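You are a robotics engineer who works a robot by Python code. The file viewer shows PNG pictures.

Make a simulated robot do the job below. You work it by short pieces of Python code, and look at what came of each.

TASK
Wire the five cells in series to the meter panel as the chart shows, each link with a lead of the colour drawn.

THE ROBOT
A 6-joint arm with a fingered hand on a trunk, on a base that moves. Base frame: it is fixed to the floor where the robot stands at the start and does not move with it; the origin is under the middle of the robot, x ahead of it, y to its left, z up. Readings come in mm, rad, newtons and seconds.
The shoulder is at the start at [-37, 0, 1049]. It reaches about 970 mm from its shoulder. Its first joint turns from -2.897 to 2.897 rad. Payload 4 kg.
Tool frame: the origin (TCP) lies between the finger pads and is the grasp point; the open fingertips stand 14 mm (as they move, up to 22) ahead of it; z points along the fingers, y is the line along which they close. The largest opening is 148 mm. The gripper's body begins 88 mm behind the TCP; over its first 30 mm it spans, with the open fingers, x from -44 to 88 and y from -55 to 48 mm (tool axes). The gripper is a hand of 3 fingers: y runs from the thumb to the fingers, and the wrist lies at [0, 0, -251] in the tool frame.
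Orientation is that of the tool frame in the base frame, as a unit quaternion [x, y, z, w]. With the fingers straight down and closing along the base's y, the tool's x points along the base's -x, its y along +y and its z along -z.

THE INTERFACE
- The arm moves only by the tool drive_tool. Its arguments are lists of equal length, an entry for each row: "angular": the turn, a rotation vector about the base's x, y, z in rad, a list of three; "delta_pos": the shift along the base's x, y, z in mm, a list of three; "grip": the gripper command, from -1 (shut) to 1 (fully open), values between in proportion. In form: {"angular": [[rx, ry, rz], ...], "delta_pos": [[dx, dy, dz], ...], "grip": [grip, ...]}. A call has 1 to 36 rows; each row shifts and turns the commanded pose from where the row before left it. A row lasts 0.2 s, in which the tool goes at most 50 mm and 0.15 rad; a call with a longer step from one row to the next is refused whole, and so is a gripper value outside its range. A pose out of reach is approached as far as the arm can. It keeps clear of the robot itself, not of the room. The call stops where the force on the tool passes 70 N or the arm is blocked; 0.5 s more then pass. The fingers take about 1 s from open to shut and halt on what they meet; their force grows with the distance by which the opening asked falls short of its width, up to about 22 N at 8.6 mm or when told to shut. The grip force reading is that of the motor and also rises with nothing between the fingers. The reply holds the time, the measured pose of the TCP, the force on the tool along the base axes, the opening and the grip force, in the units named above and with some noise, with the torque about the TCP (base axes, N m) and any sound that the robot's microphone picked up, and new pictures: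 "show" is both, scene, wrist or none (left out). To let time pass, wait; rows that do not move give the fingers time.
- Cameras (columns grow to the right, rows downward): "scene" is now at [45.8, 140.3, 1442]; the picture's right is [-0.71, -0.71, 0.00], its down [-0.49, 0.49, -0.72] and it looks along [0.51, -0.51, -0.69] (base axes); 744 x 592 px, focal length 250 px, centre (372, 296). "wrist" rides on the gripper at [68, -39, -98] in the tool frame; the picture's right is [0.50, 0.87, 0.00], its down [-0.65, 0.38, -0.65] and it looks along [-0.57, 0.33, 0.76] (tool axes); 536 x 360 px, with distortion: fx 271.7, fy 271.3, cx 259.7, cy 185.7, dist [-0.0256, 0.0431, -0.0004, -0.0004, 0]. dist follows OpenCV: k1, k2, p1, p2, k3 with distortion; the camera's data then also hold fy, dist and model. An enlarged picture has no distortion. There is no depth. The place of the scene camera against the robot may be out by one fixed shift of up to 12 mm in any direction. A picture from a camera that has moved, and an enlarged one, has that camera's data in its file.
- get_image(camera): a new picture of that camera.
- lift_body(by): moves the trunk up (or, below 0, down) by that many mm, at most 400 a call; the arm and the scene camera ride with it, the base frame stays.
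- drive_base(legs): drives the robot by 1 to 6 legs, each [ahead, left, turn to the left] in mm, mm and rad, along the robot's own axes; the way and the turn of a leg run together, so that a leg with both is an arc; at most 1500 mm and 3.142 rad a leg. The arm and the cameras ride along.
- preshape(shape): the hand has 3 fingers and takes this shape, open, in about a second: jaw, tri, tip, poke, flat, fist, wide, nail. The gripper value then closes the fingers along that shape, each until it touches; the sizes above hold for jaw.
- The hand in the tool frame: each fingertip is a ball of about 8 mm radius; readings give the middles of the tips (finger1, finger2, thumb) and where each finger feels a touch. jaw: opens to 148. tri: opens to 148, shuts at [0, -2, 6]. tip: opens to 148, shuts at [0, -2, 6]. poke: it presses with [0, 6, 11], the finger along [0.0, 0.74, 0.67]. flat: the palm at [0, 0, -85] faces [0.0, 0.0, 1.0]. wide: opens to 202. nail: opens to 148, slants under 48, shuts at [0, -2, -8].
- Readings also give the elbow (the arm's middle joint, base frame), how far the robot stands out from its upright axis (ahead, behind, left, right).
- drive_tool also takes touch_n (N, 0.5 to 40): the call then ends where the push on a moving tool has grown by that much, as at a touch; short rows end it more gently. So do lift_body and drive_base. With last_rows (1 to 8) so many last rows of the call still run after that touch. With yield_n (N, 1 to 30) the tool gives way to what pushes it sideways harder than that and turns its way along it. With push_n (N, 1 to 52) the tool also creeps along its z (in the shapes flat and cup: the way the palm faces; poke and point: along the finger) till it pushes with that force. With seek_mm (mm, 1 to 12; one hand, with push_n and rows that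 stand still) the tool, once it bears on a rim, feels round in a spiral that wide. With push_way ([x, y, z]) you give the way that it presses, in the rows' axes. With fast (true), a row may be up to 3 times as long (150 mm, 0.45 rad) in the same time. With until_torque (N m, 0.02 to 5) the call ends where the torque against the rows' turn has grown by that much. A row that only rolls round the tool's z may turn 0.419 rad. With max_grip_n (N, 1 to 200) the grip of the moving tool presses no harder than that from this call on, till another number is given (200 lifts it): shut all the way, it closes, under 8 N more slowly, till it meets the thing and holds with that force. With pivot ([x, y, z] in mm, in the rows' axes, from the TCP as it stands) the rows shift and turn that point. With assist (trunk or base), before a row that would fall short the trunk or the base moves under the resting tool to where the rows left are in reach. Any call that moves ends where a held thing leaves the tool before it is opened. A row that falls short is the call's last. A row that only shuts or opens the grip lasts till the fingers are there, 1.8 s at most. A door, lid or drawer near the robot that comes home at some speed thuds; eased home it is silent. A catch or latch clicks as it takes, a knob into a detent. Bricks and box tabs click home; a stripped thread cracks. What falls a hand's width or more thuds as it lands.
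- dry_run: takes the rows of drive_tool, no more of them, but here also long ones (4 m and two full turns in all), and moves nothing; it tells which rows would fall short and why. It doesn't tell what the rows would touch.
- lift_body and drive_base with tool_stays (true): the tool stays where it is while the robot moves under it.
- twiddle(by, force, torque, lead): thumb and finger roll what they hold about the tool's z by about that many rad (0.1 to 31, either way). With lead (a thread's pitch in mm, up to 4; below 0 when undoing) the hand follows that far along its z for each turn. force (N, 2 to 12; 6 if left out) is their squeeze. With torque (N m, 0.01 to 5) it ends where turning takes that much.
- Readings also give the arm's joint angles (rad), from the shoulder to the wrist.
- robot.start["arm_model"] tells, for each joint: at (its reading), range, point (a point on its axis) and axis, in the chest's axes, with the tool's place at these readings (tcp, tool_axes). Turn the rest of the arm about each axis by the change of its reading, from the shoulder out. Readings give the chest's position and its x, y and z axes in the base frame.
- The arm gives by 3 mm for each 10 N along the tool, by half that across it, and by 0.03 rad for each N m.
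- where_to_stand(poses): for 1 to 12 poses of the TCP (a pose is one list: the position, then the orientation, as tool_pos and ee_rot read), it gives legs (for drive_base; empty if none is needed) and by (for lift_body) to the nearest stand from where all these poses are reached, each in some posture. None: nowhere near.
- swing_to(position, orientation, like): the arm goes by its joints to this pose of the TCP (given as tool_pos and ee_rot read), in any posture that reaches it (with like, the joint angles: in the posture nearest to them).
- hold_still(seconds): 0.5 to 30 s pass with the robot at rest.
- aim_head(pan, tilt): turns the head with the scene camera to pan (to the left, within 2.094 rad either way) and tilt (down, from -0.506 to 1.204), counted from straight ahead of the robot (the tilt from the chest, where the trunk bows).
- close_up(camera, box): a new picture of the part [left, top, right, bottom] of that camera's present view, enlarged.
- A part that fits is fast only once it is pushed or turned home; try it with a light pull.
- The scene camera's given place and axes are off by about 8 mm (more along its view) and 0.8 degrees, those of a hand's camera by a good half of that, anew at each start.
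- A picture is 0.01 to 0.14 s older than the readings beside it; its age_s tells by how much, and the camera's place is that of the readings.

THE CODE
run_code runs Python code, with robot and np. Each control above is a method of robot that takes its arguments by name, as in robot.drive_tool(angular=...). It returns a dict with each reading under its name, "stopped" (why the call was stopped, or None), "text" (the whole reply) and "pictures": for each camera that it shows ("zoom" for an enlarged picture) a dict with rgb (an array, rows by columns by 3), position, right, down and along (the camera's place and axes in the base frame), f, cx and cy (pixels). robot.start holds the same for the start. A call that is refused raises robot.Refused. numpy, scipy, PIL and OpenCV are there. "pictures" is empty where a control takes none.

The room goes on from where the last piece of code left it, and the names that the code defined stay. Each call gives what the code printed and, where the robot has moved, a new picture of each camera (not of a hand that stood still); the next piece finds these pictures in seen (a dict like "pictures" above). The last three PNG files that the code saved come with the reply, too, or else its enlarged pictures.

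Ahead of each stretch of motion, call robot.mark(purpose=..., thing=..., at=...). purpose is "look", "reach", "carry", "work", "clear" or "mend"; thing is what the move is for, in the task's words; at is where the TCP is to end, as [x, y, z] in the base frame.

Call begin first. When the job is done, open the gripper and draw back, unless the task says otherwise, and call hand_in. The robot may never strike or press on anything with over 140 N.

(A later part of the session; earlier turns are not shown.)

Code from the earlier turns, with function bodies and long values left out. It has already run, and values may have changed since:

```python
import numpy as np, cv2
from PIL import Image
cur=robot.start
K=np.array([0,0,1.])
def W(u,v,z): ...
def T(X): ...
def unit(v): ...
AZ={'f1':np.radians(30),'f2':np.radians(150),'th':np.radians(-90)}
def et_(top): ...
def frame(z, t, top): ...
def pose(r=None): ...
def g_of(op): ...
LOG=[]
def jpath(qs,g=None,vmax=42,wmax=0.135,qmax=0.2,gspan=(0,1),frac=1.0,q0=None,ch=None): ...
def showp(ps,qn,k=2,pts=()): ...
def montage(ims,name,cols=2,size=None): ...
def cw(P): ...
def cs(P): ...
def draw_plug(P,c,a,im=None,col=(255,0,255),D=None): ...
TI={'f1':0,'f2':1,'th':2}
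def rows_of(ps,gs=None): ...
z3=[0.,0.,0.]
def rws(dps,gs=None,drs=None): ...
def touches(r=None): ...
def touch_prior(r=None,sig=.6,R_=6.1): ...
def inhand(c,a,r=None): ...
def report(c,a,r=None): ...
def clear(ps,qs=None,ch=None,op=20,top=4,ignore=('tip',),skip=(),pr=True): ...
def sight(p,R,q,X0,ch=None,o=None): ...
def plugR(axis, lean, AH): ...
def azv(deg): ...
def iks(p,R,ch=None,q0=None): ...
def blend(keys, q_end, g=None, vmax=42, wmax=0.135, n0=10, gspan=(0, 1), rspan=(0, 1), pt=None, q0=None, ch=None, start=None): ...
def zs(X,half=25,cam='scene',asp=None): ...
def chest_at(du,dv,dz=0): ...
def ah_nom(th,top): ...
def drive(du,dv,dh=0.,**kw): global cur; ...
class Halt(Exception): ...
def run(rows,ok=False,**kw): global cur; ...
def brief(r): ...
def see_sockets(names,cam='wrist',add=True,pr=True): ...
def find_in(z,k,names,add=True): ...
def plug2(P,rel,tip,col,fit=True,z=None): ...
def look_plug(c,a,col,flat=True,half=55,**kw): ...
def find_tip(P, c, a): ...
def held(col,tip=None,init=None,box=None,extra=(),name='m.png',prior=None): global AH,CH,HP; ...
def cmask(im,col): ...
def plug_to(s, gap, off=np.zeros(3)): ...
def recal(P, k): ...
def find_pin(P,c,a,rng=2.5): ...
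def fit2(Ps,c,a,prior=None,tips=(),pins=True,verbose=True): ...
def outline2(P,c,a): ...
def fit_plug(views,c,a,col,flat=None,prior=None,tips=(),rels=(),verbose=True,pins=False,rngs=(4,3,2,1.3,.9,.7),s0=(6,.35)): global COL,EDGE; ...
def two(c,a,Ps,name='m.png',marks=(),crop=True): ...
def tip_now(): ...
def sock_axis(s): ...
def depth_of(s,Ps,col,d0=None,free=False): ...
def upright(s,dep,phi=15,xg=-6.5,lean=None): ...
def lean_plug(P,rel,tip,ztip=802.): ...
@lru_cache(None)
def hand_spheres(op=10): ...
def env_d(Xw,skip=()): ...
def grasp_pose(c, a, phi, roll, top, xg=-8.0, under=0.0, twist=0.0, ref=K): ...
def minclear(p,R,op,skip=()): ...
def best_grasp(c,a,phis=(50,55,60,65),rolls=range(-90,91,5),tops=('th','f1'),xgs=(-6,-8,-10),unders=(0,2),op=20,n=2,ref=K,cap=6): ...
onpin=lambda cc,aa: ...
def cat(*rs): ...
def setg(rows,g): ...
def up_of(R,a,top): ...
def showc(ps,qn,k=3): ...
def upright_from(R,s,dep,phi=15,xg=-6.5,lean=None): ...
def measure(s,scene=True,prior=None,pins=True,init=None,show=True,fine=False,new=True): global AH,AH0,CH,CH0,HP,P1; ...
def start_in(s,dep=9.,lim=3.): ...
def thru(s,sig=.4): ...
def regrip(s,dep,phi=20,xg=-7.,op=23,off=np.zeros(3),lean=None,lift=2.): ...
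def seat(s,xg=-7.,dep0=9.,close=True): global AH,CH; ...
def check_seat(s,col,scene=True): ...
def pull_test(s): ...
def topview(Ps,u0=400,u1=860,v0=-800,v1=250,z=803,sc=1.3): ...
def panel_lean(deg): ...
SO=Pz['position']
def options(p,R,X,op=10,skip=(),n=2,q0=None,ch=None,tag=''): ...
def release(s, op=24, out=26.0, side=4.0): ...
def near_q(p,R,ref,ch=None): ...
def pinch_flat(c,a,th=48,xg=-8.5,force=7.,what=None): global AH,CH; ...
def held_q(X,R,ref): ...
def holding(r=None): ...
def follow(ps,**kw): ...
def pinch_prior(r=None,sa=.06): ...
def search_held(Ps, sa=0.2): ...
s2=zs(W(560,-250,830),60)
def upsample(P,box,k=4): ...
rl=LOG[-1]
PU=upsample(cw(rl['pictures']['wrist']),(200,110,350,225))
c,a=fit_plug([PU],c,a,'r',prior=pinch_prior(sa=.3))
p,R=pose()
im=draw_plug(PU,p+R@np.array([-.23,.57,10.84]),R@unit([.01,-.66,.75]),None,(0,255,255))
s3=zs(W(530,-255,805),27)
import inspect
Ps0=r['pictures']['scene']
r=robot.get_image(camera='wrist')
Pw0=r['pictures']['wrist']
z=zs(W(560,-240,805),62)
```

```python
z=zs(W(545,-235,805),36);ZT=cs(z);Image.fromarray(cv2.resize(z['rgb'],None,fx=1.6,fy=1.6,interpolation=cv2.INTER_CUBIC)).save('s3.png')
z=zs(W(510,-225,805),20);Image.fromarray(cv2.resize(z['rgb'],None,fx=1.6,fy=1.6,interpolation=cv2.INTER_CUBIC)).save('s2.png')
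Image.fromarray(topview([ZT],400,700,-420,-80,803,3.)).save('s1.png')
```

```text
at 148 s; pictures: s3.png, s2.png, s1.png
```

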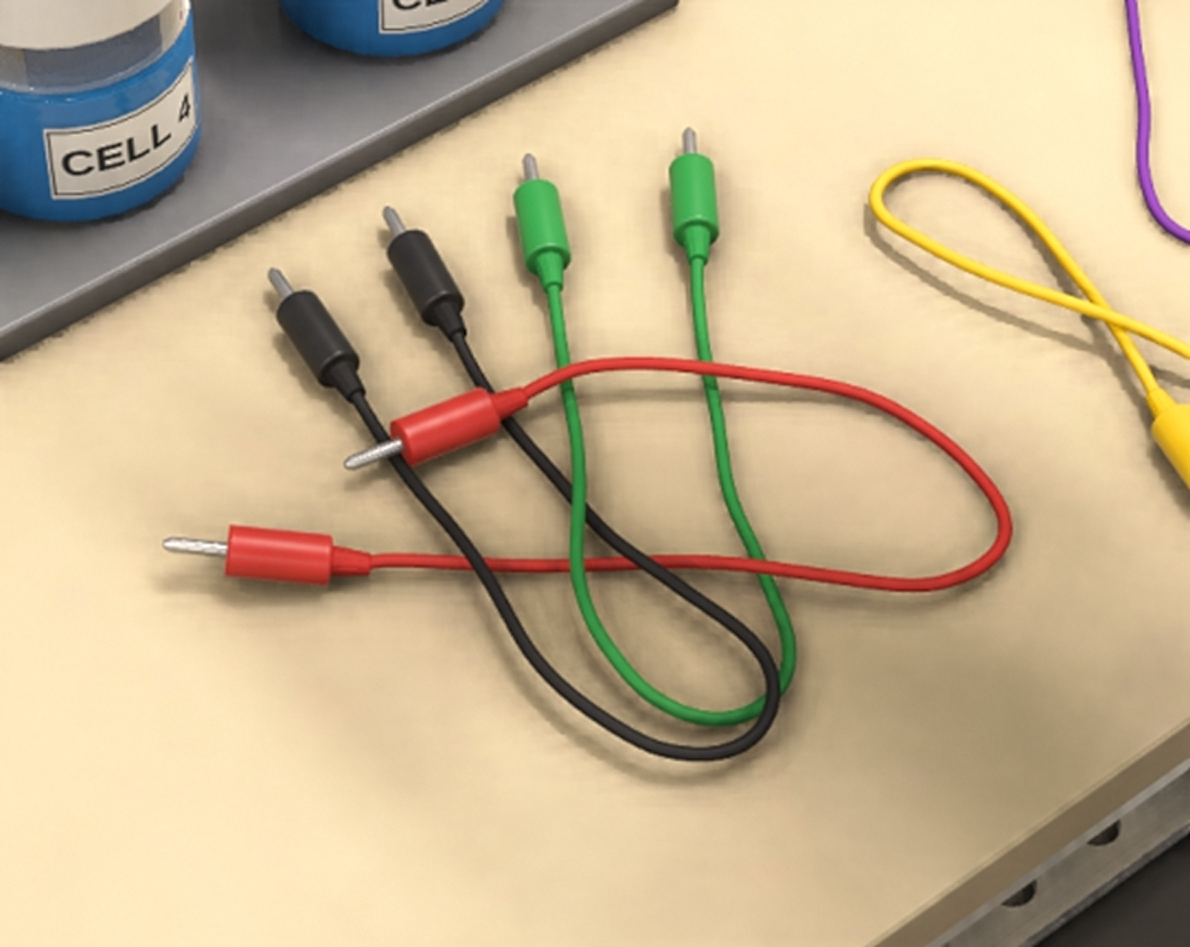

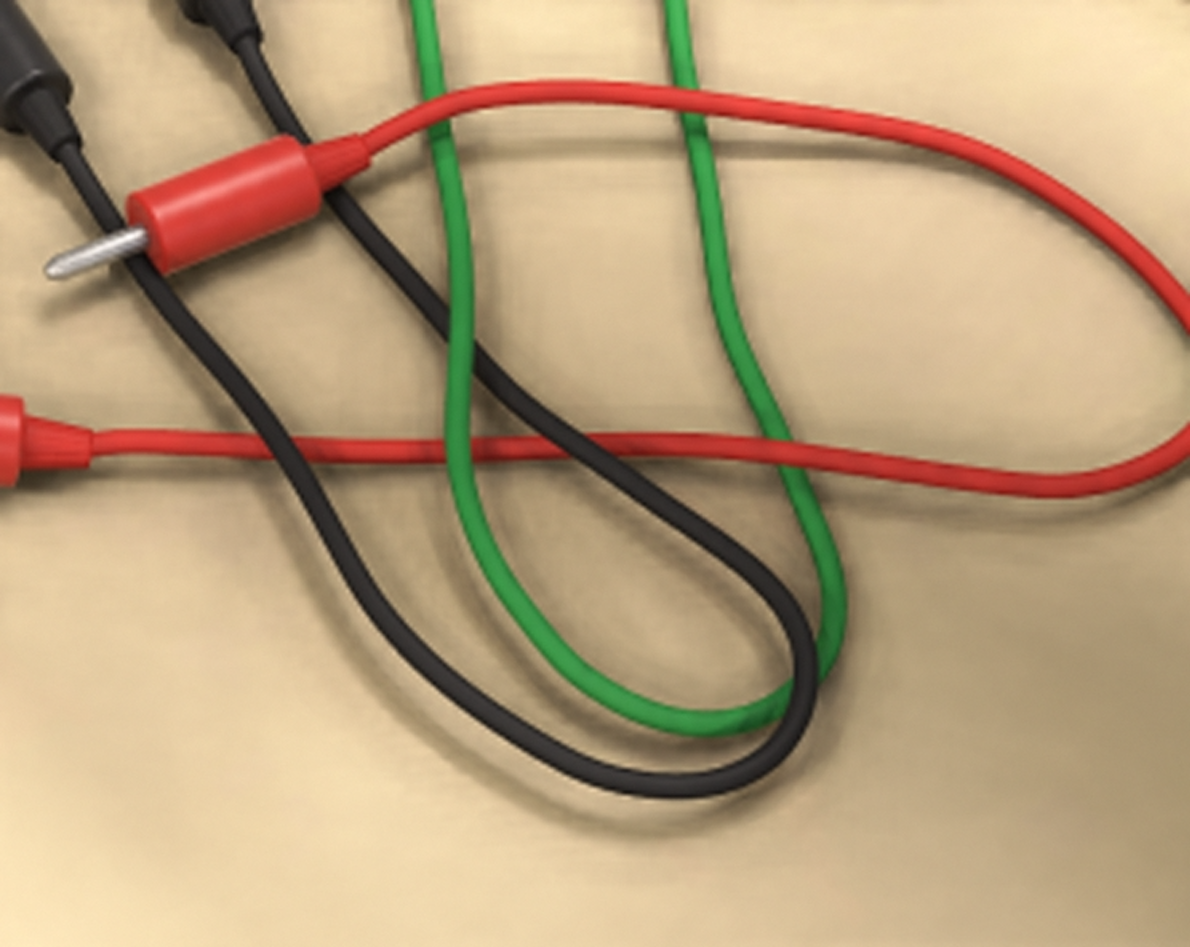

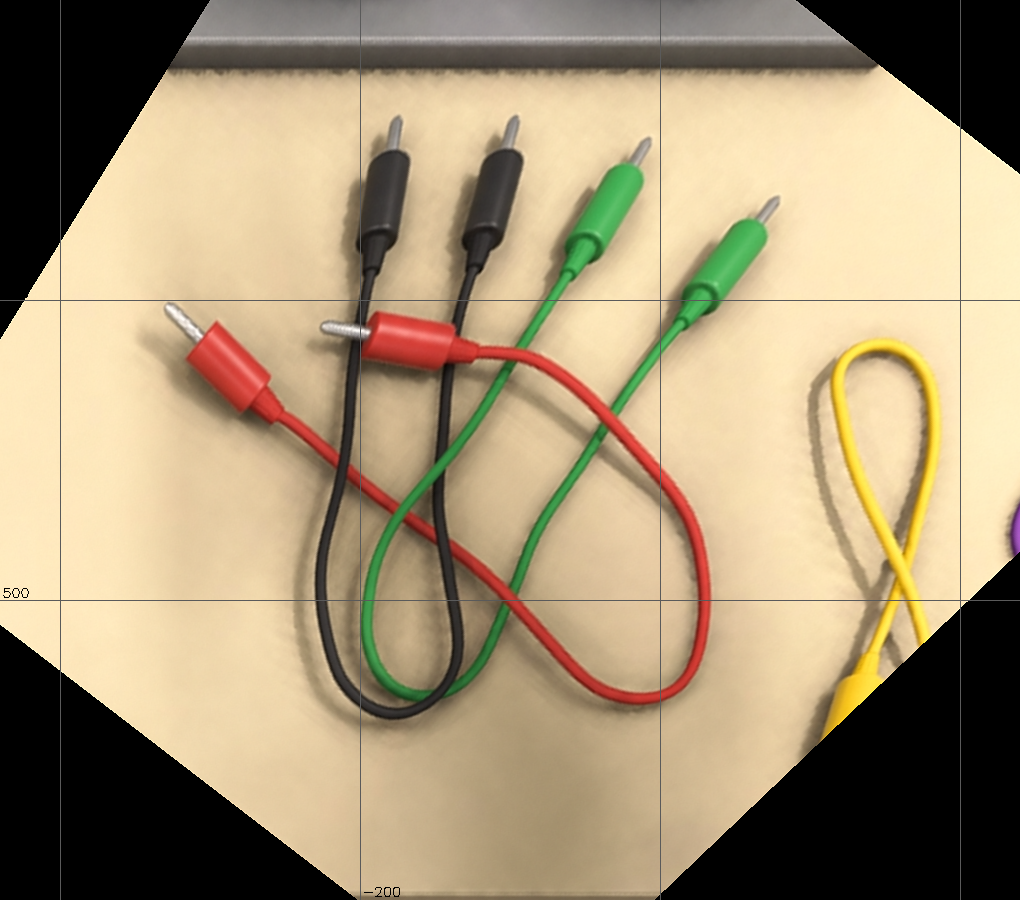

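```python
import time
print(len(LOG))
for i,r in enumerate(LOG):
    p,R=pose(r);t=r.get('touch')
    print(i,r['time'],T(p).round().astype(int).tolist(),'Fz',r['force'][2],'gf',r['gripper_force'],'w',r['grip_width'],r['fingertips'] if t and any(x is not None for x in t) else '',t if t and any(x is not None for x in t) else '',(r['stopped'] or '')[:25])
```

```text
9.6   
4 10.9 [608, 120, 822] Fz 0.9 gf 0.0 w 29.7 [[18.8, 11.3, 5.7], [-18.5, 10.6, 5.3], [-0.6, -23.0, 5.9]] [None, None, [-4.8, -24.4, 14.7]] stopped in row 10: the fo
5 12.7 [608, 118, 820] Fz 0.1 gf 13.7 w 16.4 [[2.9, 0.7, -0.3], [-8.1, 6.8, 3.4], [-0.3, -11.3, 2.7]] [None, [-6.9, 1.7, 8.1], [-1.9, -7.1, 5.2]] 
6 14.1 [608, 118, 821] Fz 0.0 gf 0.0 w 23.7   
7 15.7 [609, 118, 820] Fz 5.9 gf 0.0 w 26.1 [[16.5, 10.1, 5.9], [-17.3, 9.5, 5.5], [-0.6, -18.3, 5.2]] [None, [-23.5, 8.6, 11.7], [-4.2, -20.9, 14.2]] 
8 17.0 [608, 118, 817] Fz 3.1 gf 2.8 w 18.5 [[8.9, 5.4, 3.0], [-10.1, 7.4, 3.5], [0.0, -14.9, 5.1]] [None, [-9.0, 0.8, 5.2], [-4.2, -10.4, 6.7]] 
9 18.0 [608, 117, 817] Fz 6.6 gf 16.0 w 16.8 [[3.7, 2.3, 0.0], [-9.2, 8.0, 2.6], [-0.4, -12.4, 3.7]] [[0.5, 0.0, 7.1], [-7.7, 2.0, 6.7], [-3.0, -8.1, 5.8]] 
10 19.4 [608, 117, 832] Fz -1.2 gf 4.7 w 0.3   stopped in row 5: the hel
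11 20.5 [608, 117, 833] Fz 0.1 gf 0.1 w 24.2   
12 22.4 [611, 119, 819] Fz 6.7 gf 0.0 w 25.4 [[17.9, 10.5, 5.3], [-16.3, 10.5, 5.2], [0.0, -19.1, 5.2]] [None, [-23.7, 10.2, 11.3], [-4.9, -21.3, 13.1]] 
13 23.7 [611, 118, 818] Fz 2.7 gf 4.9 w 17.5 [[10.1, 6.3, 3.4], [-12.2, 7.6, 5.7], [0.3, -14.1, 4.7]] [None, [-11.3, -0.2, 5.4], [-3.8, -13.4, 10.0]] 
14 25.1 [610, 119, 838] Fz -1.1 gf 2.7 w 16.6 [[9.2, 4.8, 4.8], [-11.8, 6.9, 4.8], [0.4, -14.3, 4.7]] [None, [-11.4, 1.0, 5.6], [-3.9, -9.2, 6.2]] 
15 25.9 [610, 119, 838] Fz 0.0 gf 4.6 w 14.2 [[6.5, 3.6, 3.6], [-11.8, 6.9, 4.8], [-0.3, -14.5, 5.8]] [None, [-9.6, 1.5, 6.4], [-3.9, -8.7, 7.0]] 
16 27.0 [610, 119, 838] Fz -0.5 gf 9.6 w 12.4 [[2.9, 1.4, 0.5], [-10.4, 6.6, 4.9], [-0.1, -13.3, 5.4]] [[-0.2, 0.6, 8.4], [-8.2, 1.8, 6.8], [-2.9, -7.3, 5.9]] 
17 29.0 [610, 119, 838] Fz -0.4 gf 9.7 w 11.9 [[3.1, 2.1, 2.1], [-10.4, 6.6, 4.9], [-0.1, -13.3, 5.4]] [[-0.5, 1.3, 6.9], [-8.6, 1.4, 6.8], [-4.4, -8.9, 6.5]] 
18 34.1 [720, 108, 956] Fz 0.2 gf 3.2 w 0.1   stopped in row 20: the he
19 34.9 [720, 108, 956] Fz -0.1 gf 14.2 w 0.1   stopped in row 1: the hel
20 40.8 [812, 87, 958] Fz -0.1 gf 14.1 w 0.1   stopped in leg 1: the rob
21 47.1 [557, -19, 888] Fz 0.9 gf 0.1 w 24.5   
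22 48.1 [565, -34, 833] Fz 0.4 gf 0.0 w 24.5   
23 50.0 [564, -33, 818] Fz 5.6 gf 0.1 w 24.4 [[17.5, 7.9, 5.0], [-16.9, 7.8, 5.0], [-0.1, -19.8, 5.2]] [[21.3, 15.1, 11.2], [-19.9, 15.1, 10.2], None] 
24 55.8 [564, -36, 817] Fz -0.1 gf 6.8 w 18.3 [[12.2, 5.3, 3.6], [-12.3, 4.8, 3.4], [0.2, -10.0, 2.8]] [[6.5, 5.9, 4.6], [-6.2, 5.7, 4.9], None] 
25 61.7 [677, -7, 946] Fz 0.2 gf 7.1 w 17.7 [[12.2, 5.3, 3.6], [-12.3, 4.8, 3.4], [0.2, -10.0, 2.8]] [[6.4, 7.0, 4.8], [-5.2, 6.2, 4.1], None] 
26 63.3 [725, -2, 941] Fz 0.2 gf 7.2 w 17.7 [[12.2, 5.3, 3.6], [-12.3, 4.8, 3.4], [0.2, -10.0, 2.8]] [[5.9, 5.8, 4.9], [-5.8, 5.2, 4.7], None] 
27 65.0 [726, -2, 932] Fz -0.2 gf 6.8 w 17.7 [[12.2, 5.3, 3.6], [-12.3, 4.8, 3.4], [0.2, -10.0, 2.8]] [[5.0, 6.1, 4.8], [-6.3, 5.1, 4.9], None] stopped in row 7: the hel
28 69.7 [725, -4, 918] Fz 3.0 gf 6.5 w 17.8 [[11.4, 4.1, 3.2], [-10.7, 3.7, 2.6], [0.2, -10.0, 2.8]] [[5.8, 5.9, 6.9], [-5.9, 7.0, 5.5], None] stopped in row 8: the for
29 73.8 [727, 4, 929] Fz 5.0 gf 0.1 w 24.3 [[16.9, 9.5, 6.9], [-17.2, 9.2, 6.7], [0.4, -22.5, 7.3]] [None, None, [0.0, -26.9, 13.0]] 
30 75.6 [728, 3, 930] Fz -0.6 gf 0.1 w 22.4   
31 77.0 [729, 7, 931] Fz -0.7 gf 19.5 w 15.6 [[10.2, 6.3, 4.4], [-9.3, 4.9, 4.4], [0.7, -11.8, 4.0]] [[5.5, 3.8, 3.3], [-4.9, 2.8, 2.4], [-0.4, -6.4, 4.4]] 
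32 78.1 [729, 5, 928] Fz 6.0 gf 19.8 w 15.8 [[10.2, 6.3, 4.4], [-9.3, 4.9, 4.4], [0.7, -11.8, 4.0]] [[5.6, 4.1, 2.9], [-4.9, 2.6, 2.6], [0.3, -7.3, 4.6]] 
33 79.9 [729, 5, 922] Fz 10.7 gf 18.9 w 15.9 [[10.2, 6.3, 4.4], [-9.3, 4.9, 4.4], [0.7, -11.8, 4.0]] [[6.1, 4.3, 2.4], [-4.6, 2.7, 3.2], [0.2, -7.4, 4.7]] 
34 81.0 [729, 6, 923] Fz 2.7 gf 20.3 w 15.8 [[10.2, 6.3, 4.4], [-9.3, 4.9, 4.4], [0.7, -11.8, 4.0]] [[6.0, 2.3, 3.4], [-5.3, 3.2, 3.3], [-0.3, -7.2, 5.9]] 
35 82.1 [729, 5, 923] Fz -0.1 gf 20.4 w 15.5 [[10.8, 4.2, 3.6], [-9.3, 4.9, 4.4], [0.7, -11.8, 4.0]] [[6.1, 2.4, 3.1], [-5.1, 2.7, 3.4], [0.7, -7.5, 5.3]] 
36 83.3 [730, 7, 930] Fz -1.0 gf 20.3 w 15.5 [[10.8, 4.2, 3.6], [-9.3, 4.9, 4.4], [-0.5, -12.0, 5.1]] [[5.4, 2.8, 2.5], [-4.3, 2.0, 3.4], [1.0, -6.7, 5.5]] 
37 86.0 [729, 5, 923] Fz 4.6 gf 20.3 w 16.1 [[10.7, 6.3, 4.2], [-8.7, 5.5, 3.2], [-0.4, -11.6, 4.6]] [[6.4, 3.9, 3.4], [-5.0, 2.0, 2.2], [-0.1, -6.4, 5.1]] stopped in row 10: the fo
38 89.2 [729, 6, 940] Fz 0.6 gf 20.1 w 15.3 [[10.7, 6.3, 4.2], [-8.9, 5.1, 4.2], [-0.4, -11.6, 4.6]] [[6.2, 3.7, 4.9], [-5.4, 3.1, 3.1], [0.1, -7.1, 5.3]] 
39 89.7 [730, 5, 941] Fz -0.4 gf 19.7 w 15.3 [[10.7, 6.3, 4.2], [-8.9, 5.1, 4.2], [-0.4, -11.6, 4.6]] [[6.3, 4.1, 4.6], [-4.6, 3.0, 2.4], [-0.5, -8.0, 4.8]] 
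40 90.7 [728, 5, 937] Fz 0.1 gf 20.1 w 15.4 [[10.7, 6.3, 4.2], [-8.9, 5.1, 4.2], [-0.4, -11.6, 4.6]] [[6.2, 4.0, 3.8], [-4.3, 2.8, 2.8], [-0.4, -7.3, 5.9]] 
41 93.3 [729, 5, 922] Fz 3.3 gf 19.8 w 17.3 [[10.6, 7.1, 3.8], [-9.1, 6.0, 2.8], [-0.2, -11.2, 3.3]] [[6.9, 3.7, 2.3], [-4.0, 3.5, 2.9], [1.0, -6.2, 4.5]] stopped in row 9: the for
42 94.7 [729, 5, 922] Fz -1.1 gf 20.1 w 16.8 [[10.6, 7.1, 3.8], [-8.9, 6.1, 2.8], [-0.2, -11.2, 3.3]] [[6.5, 4.1, 3.6], [-3.7, 3.1, 2.3], [1.5, -6.1, 3.4]] 
43 95.5 [729, 5, 923] Fz -0.1 gf 0.1 w 21.7   
44 99.7 [633, 17, 848] Fz 0.0 gf 0.0 w 20.2   
45 102.5 [664, 7, 826] Fz -0.7 gf 0.0 w 20.8 [[15.9, 8.6, 6.3], [-15.4, 8.8, 6.7], [0.0, -17.6, 5.3]] [None, None, [-6.4, -56.3, -38.0]] stopped in row 8: the for
46 103.2 [664, 7, 824] Fz 1.1 gf 0.1 w 22.3 [[15.9, 8.6, 6.3], [-15.4, 8.8, 6.7], [-0.6, -18.9, 5.6]] [None, [-17.9, 14.1, 10.3], [-6.6, -56.9, -38.2]] 
47 104.1 [665, 6, 823] Fz 1.8 gf 7.8 w 17.4 [[8.0, 3.8, 1.3], [-8.9, 8.6, 4.3], [0.2, -13.2, 5.1]] [[6.0, 2.7, 10.7], [-8.0, 2.1, 6.0], [-3.5, -8.7, 4.1]] 
48 108.1 [724, -71, 941] Fz -0.4 gf 3.5 w 15.3 [[7.9, 4.1, 3.1], [-10.8, 6.1, 4.9], [0.8, -14.6, 4.5]] [None, [-9.8, -0.1, 6.3], [-3.0, -9.6, 5.7]] 
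49 109.6 [719, -71, 940] Fz -0.4 gf 3.6 w 15.2 [[7.9, 4.1, 3.1], [-10.8, 6.1, 4.9], [0.8, -14.6, 4.5]] [None, [-9.7, 0.2, 6.8], [-3.3, -10.3, 6.1]] 
50 111.3 [718, -69, 925] Fz 2.6 gf 8.1 w 14.1 [[6.4, 3.9, 3.9], [-10.4, 4.8, 4.7], [-0.4, -13.1, 5.1]] [[4.2, 1.3, 12.3], [-10.0, 0.2, 8.8], [-3.6, -9.2, 7.7]] 
51 113.0 [729, -65, 938] Fz -0.3 gf 0.0 w 20.8 [[8.0, 5.1, 2.4], [-14.0, 7.3, 4.8], [1.1, -15.9, 5.1]] [[3.3, 1.4, 5.1], None, None] 
52 114.0 [727, -65, 937] Fz -1.0 gf 14.0 w 19.3 [[8.7, 4.5, 3.0], [-10.2, 6.6, 2.9], [-0.1, -13.2, 3.5]] [[5.0, 3.0, 7.0], [-7.7, 3.2, 3.2], [-1.1, -7.7, 2.0]] 
53 116.2 [726, -66, 926] Fz 1.7 gf 19.8 w 19.8 [[7.7, 5.7, 2.3], [-10.2, 6.6, 2.9], [0.0, -13.2, 3.1]] [[4.5, 3.1, 7.1], [-7.1, 3.4, 3.0], [-0.8, -7.4, 2.6]] stopped in row 8: the for
54 117.6 [727, -64, 921] Fz 15.5 gf 19.9 w 20.1 [[7.7, 5.7, 2.3], [-11.5, 5.3, 3.4], [0.0, -13.2, 3.1]] [[5.0, 3.1, 8.9], [-7.5, 1.5, 3.5], [-1.4, -8.4, 3.1]] 
55 118.2 [727, -65, 922] Fz 4.2 gf 20.3 w 19.7 [[7.7, 5.7, 2.3], [-11.5, 5.3, 3.4], [0.0, -13.2, 3.1]] [[3.4, 2.7, 8.1], [-8.3, 1.1, 3.3], [-1.4, -8.1, 3.0]] 
56 119.6 [726, -65, 924] Fz -2.9 gf 19.9 w 19.3 [[7.6, 4.9, 3.4], [-11.4, 7.4, 3.2], [0.0, -13.2, 3.1]] [[4.2, 3.1, 6.8], [-6.8, 3.1, 3.1], [-1.7, -7.0, 2.9]] 
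57 120.5 [727, -65, 930] Fz 1.1 gf 0.0 w 22.9 [[10.4, 7.0, 2.8], [-12.4, 8.1, 3.3], [0.6, -15.1, 2.3]] [[3.4, 3.7, 5.6], None, None] 
58 125.0 [523, -123, 840] Fz 0.5 gf 0.0 w 24.3   
59 127.1 [525, -122, 818] Fz 10.2 gf 0.1 w 23.7 [[15.9, 8.3, 4.6], [-17.6, 7.0, 5.1], [0.1, -20.1, 6.0]] [[19.0, 14.9, 9.5], [-19.3, 14.6, 10.3], None] 
60 137.9 [525, -120, 814] Fz 1.6 gf 6.9 w 19.7 [[12.1, 4.2, 3.9], [-12.4, 4.0, 3.3], [-1.0, -10.6, 2.2]] [[7.6, 5.4, 5.4], [-7.0, 5.4, 5.3], None] 
61 139.3 [525, -120, 816] Fz 0.0 gf 7.2 w 19.4 [[12.1, 4.2, 3.9], [-12.5, 3.6, 4.1], [-1.0, -10.6, 2.2]] [[6.0, 4.7, 5.1], [-5.3, 5.3, 3.9], None] stopped in row 2: the hel
62 145.8 [571, -262, 1062] Fz 0.4 gf 7.1 w 19.4 [[12.1, 4.2, 3.9], [-12.4, 5.5, 4.0], [-1.0, -10.6, 2.2]] [[5.6, 5.7, 4.7], [-6.3, 4.7, 5.3], None]
at 148 s; pictures: none, as the robot has not moved
```

```python
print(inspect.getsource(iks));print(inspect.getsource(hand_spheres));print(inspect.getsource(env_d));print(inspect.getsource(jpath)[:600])
s=1/1.6
o=lean_plug(ZT,(527*s,394*s),(345*s,465*s),806.)
cR,aR=fit_plug([ZT],*o[0],'r',prior=lambda c,a:np.array([(c[2]-809.5)/1.]))
cG,aG=plug2(ZT,(553*s,288*s),(528*s,153*s),'g')
cG2,aG2=plug2(ZT,(697*s,262*s),(689*s,127*s),'g')
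cK1,aK1=plug2(ZT,(355*s,398*s),(273*s,268*s),'k')
cK2,aK2=plug2(ZT,(457*s,337*s),(388*s,205*s),'k')
cR2,aR2=plug2(ZT,(372*s,562*s),(163*s,544*s),'r')
im=ZT['rgb'].copy()
for c,a in[(cR,aR),(cG,aG),(cG2,aG2),(cK1,aK1),(cK2,aK2),(cR2,aR2)]: im=draw_plug(ZT,c,a,im)
Image.fromarray(cv2.resize(im,None,fx=1.6,fy=1.6,interpolation=cv2.INTER_CUBIC)).save('s1.png')
```

```text
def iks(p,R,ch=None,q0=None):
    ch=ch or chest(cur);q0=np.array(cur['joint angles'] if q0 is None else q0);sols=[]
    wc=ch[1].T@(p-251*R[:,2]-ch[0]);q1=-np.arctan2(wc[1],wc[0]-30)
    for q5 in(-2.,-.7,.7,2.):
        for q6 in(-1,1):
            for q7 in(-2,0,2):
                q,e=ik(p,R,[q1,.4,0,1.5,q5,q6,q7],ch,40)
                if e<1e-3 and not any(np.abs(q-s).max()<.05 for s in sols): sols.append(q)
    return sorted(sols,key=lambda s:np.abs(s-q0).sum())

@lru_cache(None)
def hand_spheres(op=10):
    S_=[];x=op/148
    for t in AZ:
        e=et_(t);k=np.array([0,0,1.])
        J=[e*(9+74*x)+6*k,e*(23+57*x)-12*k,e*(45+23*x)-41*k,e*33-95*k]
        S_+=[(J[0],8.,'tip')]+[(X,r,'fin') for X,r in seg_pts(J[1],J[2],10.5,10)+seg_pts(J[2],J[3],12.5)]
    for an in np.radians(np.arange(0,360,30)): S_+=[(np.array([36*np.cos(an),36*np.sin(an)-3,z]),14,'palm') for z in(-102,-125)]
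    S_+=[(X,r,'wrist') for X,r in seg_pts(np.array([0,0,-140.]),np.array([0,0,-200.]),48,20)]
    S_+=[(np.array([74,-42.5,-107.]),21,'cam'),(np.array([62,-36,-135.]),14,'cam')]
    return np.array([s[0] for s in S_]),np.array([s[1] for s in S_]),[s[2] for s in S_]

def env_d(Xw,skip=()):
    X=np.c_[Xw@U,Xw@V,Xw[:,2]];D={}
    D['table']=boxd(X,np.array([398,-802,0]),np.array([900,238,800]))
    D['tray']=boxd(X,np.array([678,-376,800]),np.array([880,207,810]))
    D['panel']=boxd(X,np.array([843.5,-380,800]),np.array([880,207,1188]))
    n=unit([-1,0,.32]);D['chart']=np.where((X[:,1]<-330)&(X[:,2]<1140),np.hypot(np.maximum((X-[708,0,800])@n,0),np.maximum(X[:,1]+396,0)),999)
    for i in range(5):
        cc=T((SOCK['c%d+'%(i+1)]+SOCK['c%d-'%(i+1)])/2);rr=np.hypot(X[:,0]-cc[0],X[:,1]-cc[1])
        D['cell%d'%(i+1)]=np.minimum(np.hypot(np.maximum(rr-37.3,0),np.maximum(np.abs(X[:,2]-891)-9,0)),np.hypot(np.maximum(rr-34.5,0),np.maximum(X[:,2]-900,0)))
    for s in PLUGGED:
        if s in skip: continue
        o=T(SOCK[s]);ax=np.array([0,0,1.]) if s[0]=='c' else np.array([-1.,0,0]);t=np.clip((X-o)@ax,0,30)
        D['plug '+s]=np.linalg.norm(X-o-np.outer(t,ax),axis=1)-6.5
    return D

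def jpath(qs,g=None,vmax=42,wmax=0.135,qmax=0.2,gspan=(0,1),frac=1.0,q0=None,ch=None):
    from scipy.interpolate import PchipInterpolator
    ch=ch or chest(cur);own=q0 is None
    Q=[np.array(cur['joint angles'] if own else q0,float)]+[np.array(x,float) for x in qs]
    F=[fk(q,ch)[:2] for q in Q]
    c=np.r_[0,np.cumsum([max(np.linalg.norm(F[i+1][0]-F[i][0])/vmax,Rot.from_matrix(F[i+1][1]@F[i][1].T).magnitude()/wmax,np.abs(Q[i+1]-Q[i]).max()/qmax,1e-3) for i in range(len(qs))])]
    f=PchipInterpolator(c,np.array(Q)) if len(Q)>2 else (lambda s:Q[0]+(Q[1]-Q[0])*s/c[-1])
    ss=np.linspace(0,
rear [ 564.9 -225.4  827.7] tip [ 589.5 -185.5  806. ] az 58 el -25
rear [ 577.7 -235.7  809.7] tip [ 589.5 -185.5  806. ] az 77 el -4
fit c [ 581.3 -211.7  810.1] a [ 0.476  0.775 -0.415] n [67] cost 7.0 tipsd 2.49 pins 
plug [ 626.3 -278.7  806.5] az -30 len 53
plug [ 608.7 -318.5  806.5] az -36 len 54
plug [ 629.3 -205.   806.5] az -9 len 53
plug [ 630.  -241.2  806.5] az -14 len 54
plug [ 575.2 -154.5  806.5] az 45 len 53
at 148 s; pictures: s1.png
```

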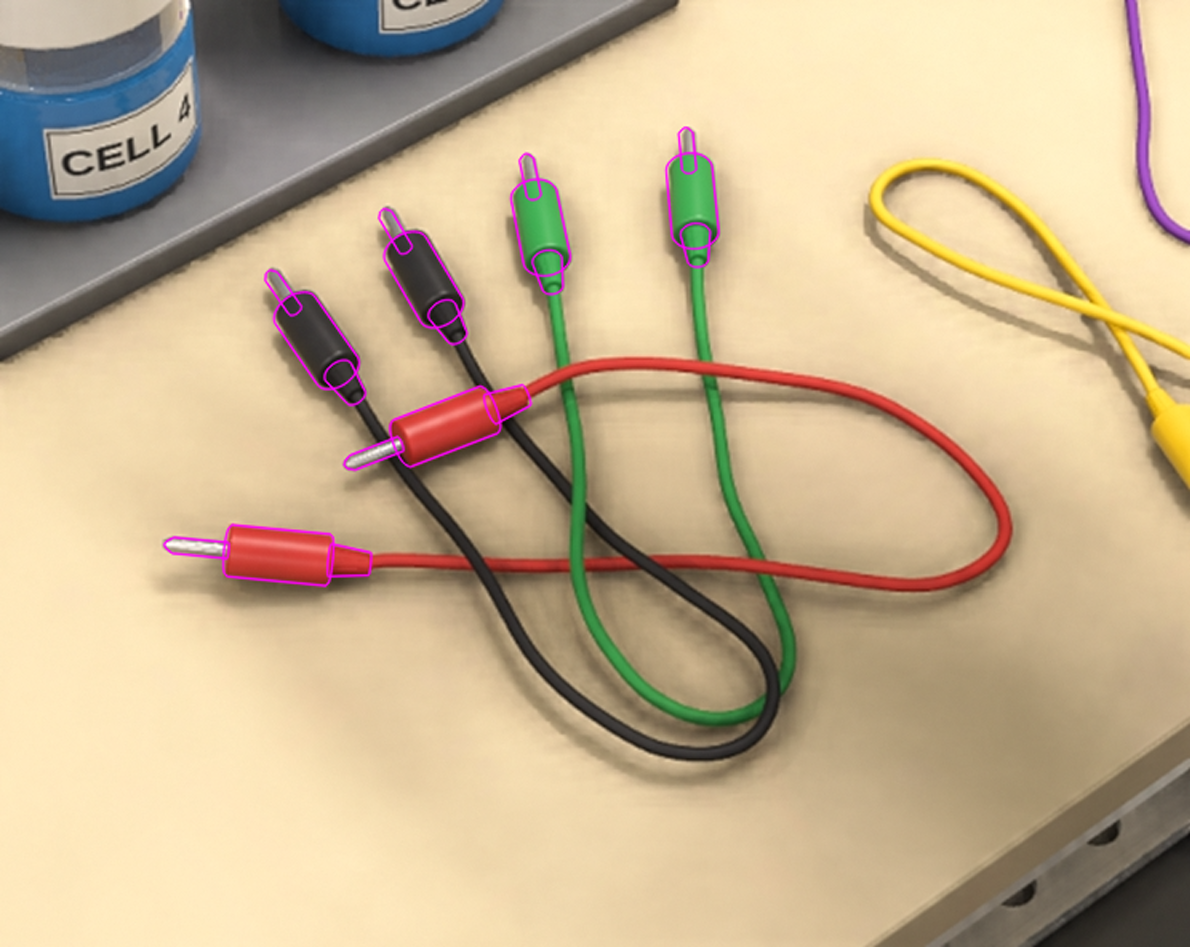

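```python
cR,aR=fit_plug([ZT],*o[1],'r',prior=lambda c,a:np.array([(c[2]-808.5)/1.,(a[2]+.08)/.04]))
def a_pose(c,a,sg=1,h=1.5,yo=-4.3):
    # three-finger grasp from above, plug along tool x (sg=+1: pin toward +x)
    x=unit([a[0],a[1],0])*sg;z=-K;R=np.column_stack([x,np.cross(z,x),z])
    return c+h*K-R@np.array([0,yo,5.]),R
for sg in(1,-1):
    for tag,c,a in[('R pick',cR,aR),('R place',W(625,-372,806.5),azv(-12)),('G pick',cG,aG),('G place',W(590,-217,806.5),azv(0))]:
        p,R=a_pose(c,a,sg);options(p,R,c,op=35,tag='%d %s'%(sg,tag),n=2)
print(cur['joint angles'],[j['range'] for j in robot.start['arm_model']['joints']] if 'joints' in robot.start['arm_model'] else robot.start['arm_model'])
```

```text
fit c [ 582.3 -212.4  808.7] a [ 0.225  0.972 -0.062] n [66] cost 5.9 tipsd 1.82 pins 
1 R pick [ 0.48  0.64  0.    1.56  0.12  0.79 -0.2 ] sight (2, 'fin') [('table', (17, 'fin', 0)), ('tray', (58, 'fin', 0))]
1 R place [0.69 0.94 0.   0.98 0.13 1.09 1.16] sight (5, 'tip') [('cell5', (4, 'cam', 0)), ('table', (14, 'fin', 0))]
1 G pick [0.56 0.79 0.   1.26 0.12 0.94 1.6 ] sight (7, 'tip') [('cell5', (-1, 'cam', 0)), ('table', (14, 'fin', 0))]
1 G place [0.49 0.65 0.   1.53 0.12 0.8  1.13] sight (5, 'tip') [('table', (14, 'fin', 0)), ('cell4', (14, 'cam', 0))]
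-1 R pick [0.48 0.62 0.   1.6  0.12 0.77 2.94] sight (7, 'tip') [('table', (17, 'fin', 0)), ('tray', (55, 'fin', 0))]
-1 R place [ 0.68  0.93  0.    1.    0.13  1.08 -1.97] sight (-11, 'fin') [('tray', (12, 'fin', 0)), ('table', (14, 'fin', 0))]
-1 G pick [ 0.55  0.79  0.    1.25  0.12  0.94 -1.53] sight (7, 'fin') [('tray', (9, 'fin', 0)), ('cell5', (11, 'fin', 0))]
-1 G place [ 0.48  0.65  0.    1.54  0.12  0.79 -1.99] sight (-6, 'fin') [('table', (14, 'fin', 0)), ('tray', (47, 'fin', 0))]
[1.03, 0.496, 0.0, 1.751, -1.653, -1.515, -1.08] {'at': [-0.14992, -0.10681, 0.0, 1.19066, -0.0281, 1.8792, -1.43169], 'range': [[-2.86234, 2.86234], [-1.46608, 2.05949], [0.0, 0.0], [0.03491, 2.56563], [-2.86234, 2.86234], [-2.00713, 2.00713], [-3.00197, 3.00197]], 'point': [[30.0, 0.0, -167.5], [30.0, 0.0, 0.0], [18.2, -1.8, 111.7], [27.9, -0.3, 376.3], [106.9, 11.6, 461.7], [312.3, 42.6, 571.7], [324.9, 42.6, 502.8]], 'axis': [[0.0, 0.0, -1.0], [-0.1494, 0.9888, 0.0], [0.0, 0.0, 0.0], [-0.1494, 0.9888, 0.0], [0.8738, 0.132, 0.468], [-0.1363, 0.9904, -0.0249], [0.1795, 0.0, -0.9838]], 'slides': [False, False, False, False, False, False, False], 'tcp': [357.3, 42.6, 325.0], 'tool_axes': [[-0.9838, 0.0001, -0.1795], [0.0001, 1.0, 0.0], [0.1795, 0.0, -0.9838]]}
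at 148 s; pictures: none, as the robot has not moved
```

```python
print(AZ,TI)
def a_pose(c,a,one,side,h=1.5,yo=4.3):
    # three-finger grasp from above: finger 'one' alone on the plug's left (+1) or right (-1)
    a=unit([a[0],a[1],0]);t=np.cross(K,a)*side;R=frame(-K,t,one)
    return c+h*K-R@(yo*et_(one)+np.array([0,0,5.])),R
seq=[('R pick',cR,aR),('R place',W(622,-370,806.5),azv(-15)),('K pick',cK1,aK1),('K place',W(530,-35,806.5),azv(65)),('G pick',cG,aG),('G place',W(585,-85,806.5),azv(42))]
for tag,c,a in seq:
    for one in('th','f1','f2'):
        for side in(1,-1):
            p,R=a_pose(c,a,one,side);q=near_q(p,R,[.5,.7,0,1.4,.1,.9,0])
            print(tag,one,side,np.round(q,2),sight(p,R,q,c,None,o=SO),clear([(p,R)],[q],op=35,pr=False,top=2))
```

```text
{'f1': np.float64(0.5235987755982988), 'f2': np.float64(2.6179938779914944), 'th': np.float64(-1.5707963267948966)} {'f1': 0, 'f2': 1, 'th': 2}
R pick th 1 [ 0.5  0.6  0.   1.6  0.1  0.8 -0.2] (2, 'fin') [('table', (17, 'fin', 0)), ('tray', (58, 'fin', 0))]
R pick th -1 [0.5 0.6 0.  1.6 0.1 0.8 2.9] (7, 'tip') [('table', (17, 'fin', 0)), ('tray', (55, 'fin', 0))]
R pick f1 1 [ 0.5  0.6  0.   1.6  0.1  0.8 -2.3] (2, 'fin') [('table', (17, 'fin', 0)), ('tray', (58, 'fin', 0))]
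R pick f1 -1 [0.5 0.6 0.  1.6 0.1 0.8 0.8] (7, 'tip') [('table', (17, 'fin', 0)), ('cell4', (48, 'cam', 0))]
R pick f2 1 [0.5 0.6 0.  1.6 0.1 0.8 1.9] (2, 'fin') [('table', (17, 'fin', 0)), ('cell4', (19, 'cam', 0))]
R pick f2 -1 [ 0.5  0.6  0.   1.6  0.1  0.8 -1.2] (7, 'tip') [('table', (17, 'fin', 0)), ('tray', (55, 'fin', 0))]
R place th 1 [0.7 0.9 0.  1.  0.1 1.1 1.2] (6, 'tip') [('cell5', (5, 'cam', 0)), ('table', (14, 'fin', 0))]
R place th -1 [ 0.7  0.9  0.   1.   0.1  1.1 -1.9] (-9, 'fin') [('table', (14, 'fin', 0)), ('tray', (14, 'fin', 0))]
R place f1 1 [ 0.7  0.9  0.   1.   0.1  1.1 -0.9] (6, 'tip') [('table', (14, 'fin', 0)), ('tray', (32, 'fin', 0))]
R place f1 -1 [0.7 0.9 0.  1.  0.1 1.1 2.3] (-9, 'fin') [('table', (14, 'fin', 0)), ('tray', (14, 'fin', 0))]
R place f2 1 [ 0.7  0.9  0.   1.   0.1  1.1 -3. ] (6, 'tip') [('table', (14, 'fin', 0)), ('tray', (32, 'fin', 0))]
R place f2 -1 [0.7 0.9 0.  1.  0.1 1.1 0.2] (-9, 'fin') [('table', (14, 'fin', 0)), ('tray', (14, 'fin', 0))]
K pick th 1 [0.5 0.7 0.  1.4 0.1 0.9 1.4] (6, 'tip') [('cell4', (-1, 'cam', 0)), ('table', (14, 'fin', 0))]
K pick th -1 [ 0.4  0.7  0.   1.4  0.1  0.9 -1.8] (-3, 'fin') [('cell4', (6, 'fin', 0)), ('tray', (10, 'fin', 0))]
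K pick f1 1 [ 0.5  0.7  0.   1.4  0.1  0.9 -0.8] (-3, 'cam') [('table', (14, 'fin', 0)), ('tray', (15, 'fin', 0))]
K pick f1 -1 [0.4 0.7 0.  1.4 0.1 0.9 2.4] (-3, 'fin') [('cell4', (6, 'fin', 0)), ('cell5', (9, 'cam', 0))]
K pick f2 1 [ 0.5  0.7  0.   1.4  0.1  0.9 -2.8] (6, 'tip') [('table', (14, 'fin', 0)), ('tray', (15, 'fin', 0))]
K pick f2 -1 [0.4 0.7 0.  1.4 0.1 0.9 0.3] (-3, 'fin') [('cell4', (6, 'fin', 0)), ('tray', (10, 'fin', 0))]
K place th 1 [0.2 0.5 0.  1.9 0.1 0.6 0.4] (-7, 'fin') [('table', (14, 'fin', 0)), ('tray', (99, 'fin', 0))]
K place th -1 [ 0.1  0.4  0.   1.9  0.1  0.6 -2.8] (7, 'tip') [('table', (14, 'fin', 0)), ('tray', (102, 'fin', 0))]
K place f1 1 [ 0.2  0.5  0.   1.9  0.1  0.6 -1.7] (-7, 'fin') [('table', (14, 'fin', 0)), ('tray', (99, 'fin', 0))]
K place f1 -1 [0.1 0.4 0.  1.9 0.1 0.6 1.4] (7, 'tip') [('table', (14, 'fin', 0)), ('cell2', (77, 'cam', 0))]
K place f2 1 [0.2 0.5 0.  1.9 0.1 0.6 2.5] (-7, 'fin') [('table', (14, 'fin', 0)), ('cell3', (62, 'cam', 0))]
K place f2 -1 [ 0.1  0.4  0.   1.9  0.1  0.6 -0.7] (-9, 'cam') [('table', (14, 'fin', 0)), ('tray', (102, 'fin', 0))]
G pick th 1 [0.6 0.8 0.  1.3 0.1 0.9 1.6] (7, 'tip') [('cell5', (-1, 'cam', 0)), ('table', (14, 'fin', 0))]
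G pick th -1 [ 0.6  0.8  0.   1.2  0.1  0.9 -1.5] (7, 'fin') [('tray', (9, 'fin', 0)), ('cell5', (11, 'fin', 0))]
G pick f1 1 [ 0.6  0.8  0.   1.3  0.1  0.9 -0.5] (7, 'tip') [('table', (14, 'fin', 0)), ('cell5', (27, 'palm', 0))]
G pick f1 -1 [0.6 0.8 0.  1.2 0.1 0.9 2.7] (7, 'fin') [('tray', (9, 'fin', 0)), ('cell5', (11, 'fin', 0))]
G pick f2 1 [ 0.6  0.8  0.   1.3  0.1  0.9 -2.6] (7, 'tip') [('table', (14, 'fin', 0)), ('cell5', (22, 'palm', 0))]
G pick f2 -1 [0.6 0.8 0.  1.2 0.1 0.9 0.6] (7, 'fin') [('cell4', (8, 'cam', 0)), ('tray', (9, 'fin', 0))]
G place th 1 [0.3 0.6 0.  1.7 0.1 0.7 0.7] (2, 'fin') [('table', (14, 'fin', 0)), ('tray', (45, 'fin', 0))]
G place th -1 [ 0.2  0.6  0.   1.7  0.1  0.7 -2.5] (7, 'tip') [('table', (14, 'fin', 0)), ('cell3', (60, 'palm', 0))]
G place f1 1 [ 0.3  0.6  0.   1.7  0.1  0.7 -1.4] (2, 'fin') [('table', (14, 'fin', 0)), ('tray', (45, 'fin', 0))]
G place f1 -1 [0.2 0.6 0.  1.7 0.1 0.7 1.7] (7, 'tip') [('table', (14, 'fin', 0)), ('cell3', (14, 'cam', 0))]
G place f2 1 [0.2 0.6 0.  1.7 0.1 0.7 2.8] (2, 'fin') [('table', (14, 'fin', 0)), ('cell4', (39, 'cam', 0))]
G place f2 -1 [ 0.2  0.6  0.   1.7  0.1  0.7 -0.4] (7, 'tip') [('table', (14, 'fin', 0)), ('tray', (62, 'fin', 0))]
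at 148 s; pictures: none, as the robot has not moved
```

```python
for i in(1,2,3,4,17,18,21,22,25,29,43,44,48,51,57,58,62): print(i,np.round(LOG[i]['joint angles'],2).tolist())
ONE,SIDE='f2',-1
pp,Rp=a_pose(cR,aR,ONE,SIDE);qe=near_q(pp+42*K,Rp,[.5,.7,0,1.4,.1,.9,-1.2])
rows,ps,qn=blend([W(585,-225,945)],qe,g=g_of(36),vmax=42,wmax=.135,gspan=(0,.4),rspan=(0,.85))
showp(ps,qn);clear(ps,qn,op=36)
d=robot.dry_run(**rows);print(d['text'][:600])
```

```text
1 [-0.2, 0.15, 0.0, 2.08, 0.73, -0.26, 0.25]
2 [-0.18, 0.55, 0.0, 1.87, 1.06, -0.37, 0.32]
3 [-0.15, 0.58, 0.0, 1.86, 0.9, -0.35, 0.51]
4 [-0.17, 0.61, 0.0, 1.86, 0.89, -0.4, 0.52]
17 [-0.17, 0.58, 0.0, 1.85, 0.96, -0.38, 0.45]
18 [0.16, 0.78, 0.0, 0.96, 0.74, 0.95, 2.87]
21 [-0.26, 0.48, 0.0, 1.9, -1.1, 1.06, -0.68]
22 [-0.22, 0.6, 0.0, 1.88, -1.18, 0.99, -0.6]
25 [0.39, 0.58, 0.0, 1.42, 0.92, 1.13, -2.0]
29 [0.37, 0.74, 0.0, 1.21, 0.99, 1.18, -1.99]
43 [0.18, 0.74, 0.0, 0.99, 0.27, 1.19, -1.41]
44 [-0.25, 0.6, 0.0, 1.78, -1.26, 0.88, -1.18]
48 [0.44, 0.57, 0.0, 1.49, -2.07, -0.86, -0.62]
51 [0.3, 0.62, 0.0, 1.22, -2.74, -0.95, 0.0]
57 [0.3, 0.62, 0.0, 1.25, -2.73, -0.93, -0.01]
58 [0.7, 0.7, 0.0, 1.72, -2.22, -1.25, -2.62]
62 [1.03, 0.5, 0.0, 1.75, -1.65, -1.52, -1.08]
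0 [ 571. -262. 1062.] z [ 0.74  0.62 -0.25] q [ 1.03  0.5   0.    1.75 -1.65 -1.51 -1.08]
2 [ 573. -257. 1053.] z [ 0.82  0.5  -0.28] q [ 1.01  0.42  0.    1.89 -1.55 -1.38 -1.09]
4 [ 577. -251. 1035.] z [ 0.89  0.28 -0.36] q [ 0.95  0.3   0.    2.08 -1.36 -1.13 -1.11]
6 [ 580. -243. 1012.] z [ 0.88  0.06 -0.46] q [ 0.82  0.2   0.    2.2  -1.14 -0.82 -1.13]
8 [ 585. -236.  990.] z [ 0.8  -0.13 -0.58] q [ 0.66  0.15  0.    2.23 -0.88 -0.48 -1.15]
10 [ 585. -229.  963.] z [ 0.66 -0.25 -0.71] q [ 0.53  0.16  0.    2.17 -0.64 -0.15 -1.18]
12 [ 585. -224.  942.] z [ 0.48 -0.29 -0.83] q [ 0.46  0.21  0.    2.04 -0.41  0.15 -1.2 ]
14 [ 584. -221.  921.] z [ 0.31 -0.26 -0.92] q [ 0.44  0.3   0.    1.89 -0.21  0.42 -1.22]
16 [ 583. -218.  903.] z [ 0.15 -0.15 -0.98] q [ 0.46  0.4   0.    1.72 -0.02  0.67 -1.23]
18 [ 581. -214.  871.] z [ 0.02 -0.01 -1.  ] q [ 0.49  0.52  0.    1.59  0.11  0.85 -1.25]
19 [ 578. -211.  857.] z [ 0.  0. -1.] q [ 0.49  0.55  0.    1.58  0.11  0.85 -1.25]
clear [('cell4', (56, 'fin', 19)), ('table', (59, 'fin', 19)), ('tray', (76, 'tip', 19)), ('cell5', (79, 'fin', 18))]
every row is in reach
fingertips at the last pose, as now bent (base frame): [[545.0, -275.0, 852.0], [557.0, -289.0, 852.0], [539.0, -292.0, 852.0]]
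at 148 s; pictures: scene, wrist
```

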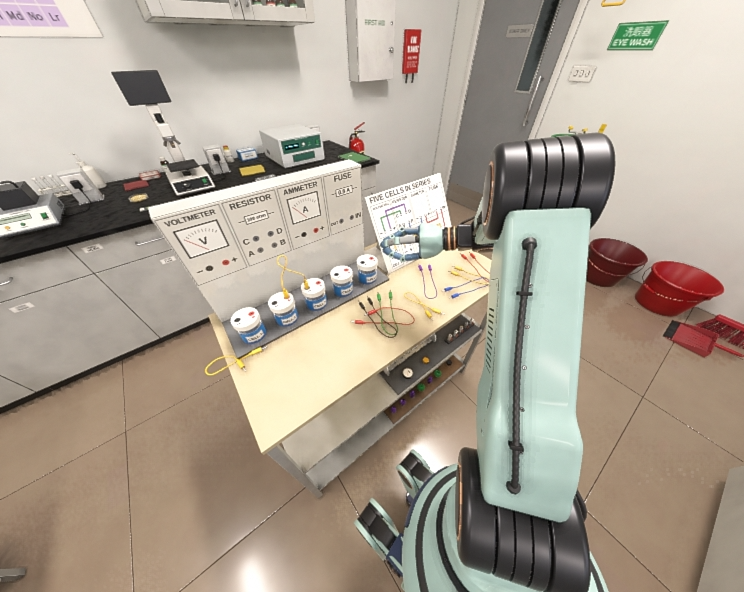

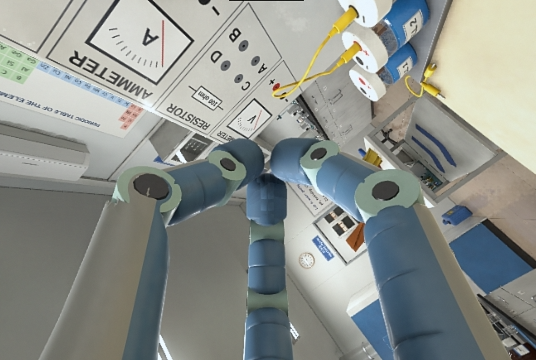

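```python
rows['grip'][0]=g_of(12);rows['grip'][1:]=[max(g,g_of(12)) for g in rows['grip'][1:]]
robot.mark(purpose='mend',thing='top red plug, to take the red lead off the black and green leads',at=[float(x) for x in pp])
run(rows)
z=zs(cR,70,'wrist');Pw=cw(z);Pq=cs(zs(cR,17))
c,a=fit_plug([Pw,ZT],cR,aR,'r',pins=True)
two(c,a,[Pw,Pq])
```

```text
t 152.1 | uvz [ 578.3 -212.5  857.5] F [-0.1 -0.5  0.9] w 36.2 gf 0.1 q [0.49, 0.56, 0.0, 1.57, 0.11, 0.87, -1.24] 
    stops so far 1
fit c [ 581.1 -213.4  810. ] a [0.174 0.985 0.004] n [72, 47] cost 10.3 tipsd 0.78 pins [(-0.1, 1.4), (-0.0, 1.7)]
crop at 166 130
at 152 s; pictures: scene, wrist, m.png
```

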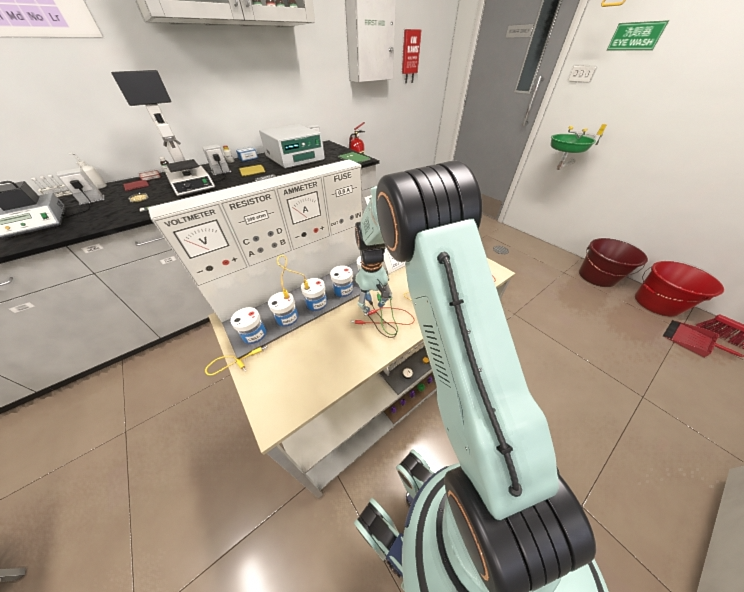

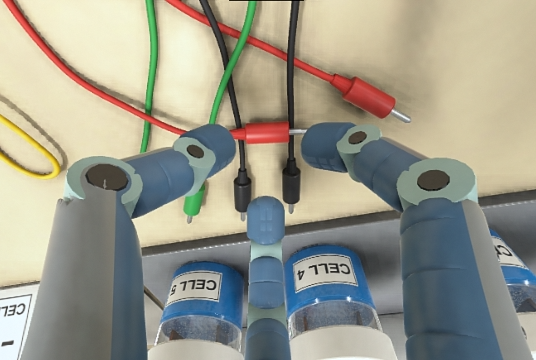

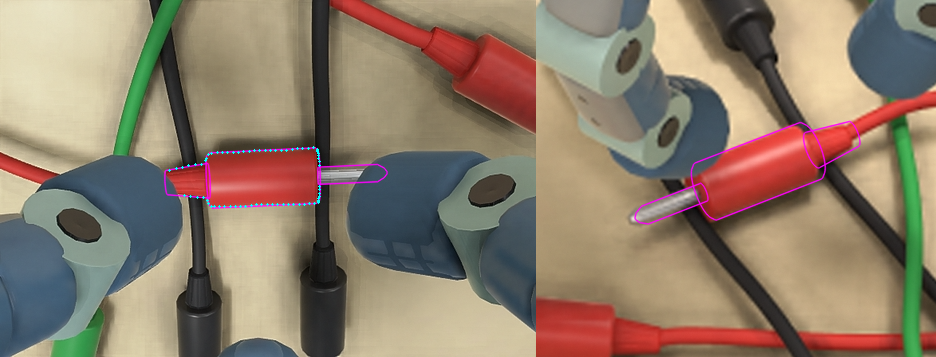

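```python
cR,aR=c,a
pp,Rp=a_pose(cR,aR,ONE,SIDE,h=1.5);p0,R0=pose()
run(rows_of([(p0,R0)]+[(pp+h*K,Rp) for h in(28,16,8,3.5,1,0)],[g_of(x) for x in(36,36,36,36,36,36)]));touches()
run(rws([z3],[-1]),max_grip_n=12);touches();print(cur['fingertips'],cur['touch'])
CH,AH=inhand(cR,aR);COL='r'
HP=cw(zs(cR,58,'wrist'));c,a=fit_plug([HP],cR,aR,'r',prior=touch_prior());two(c,a,[HP,cs(zs(cR,17))])
```

```text
t 153.5 | uvz [ 579.3 -213.1  816.3] F [-0.5 -0.6  0. ] w 36.2 gf 0.0 q [0.48, 0.62, 0.0, 1.6, 0.12, 0.77, -1.31] 
    stops so far 1
   tipsW [array([ 570.1, -189.3,  810.3]), array([ 605. , -218.1,  810.3]), array([ 562.6, -232.8,  810.7])] touchW []
t 154.4 | uvz [ 579.3 -213.2  816.6] F [-0.3 -0.1 -0. ] w 16.6 gf 0.1 q [0.48, 0.62, 0.0, 1.6, 0.12, 0.77, -1.31] 
    stops so far 1
   tipsW [array([ 572.9, -196. ,  810.3]), array([ 596.7, -215.8,  810.5]), array([ 568.7, -225.5,  810.6])] touchW [None, array([ 589.4, -215.4,  809.2]), None]
[[16.0, 9.1, 6.2], [-15.0, 9.1, 6.2], [0.3, -16.3, 6.0]] [None, [-9.1, 4.7, 7.4], None]
fit c [ 582.4 -214.6  805. ] a [ 0.065  0.998 -0.011] n [41] cost 8.6 tipsd 2.10 pins 
crop at 161 141
at 155 s; pictures: scene, wrist, m.png
```

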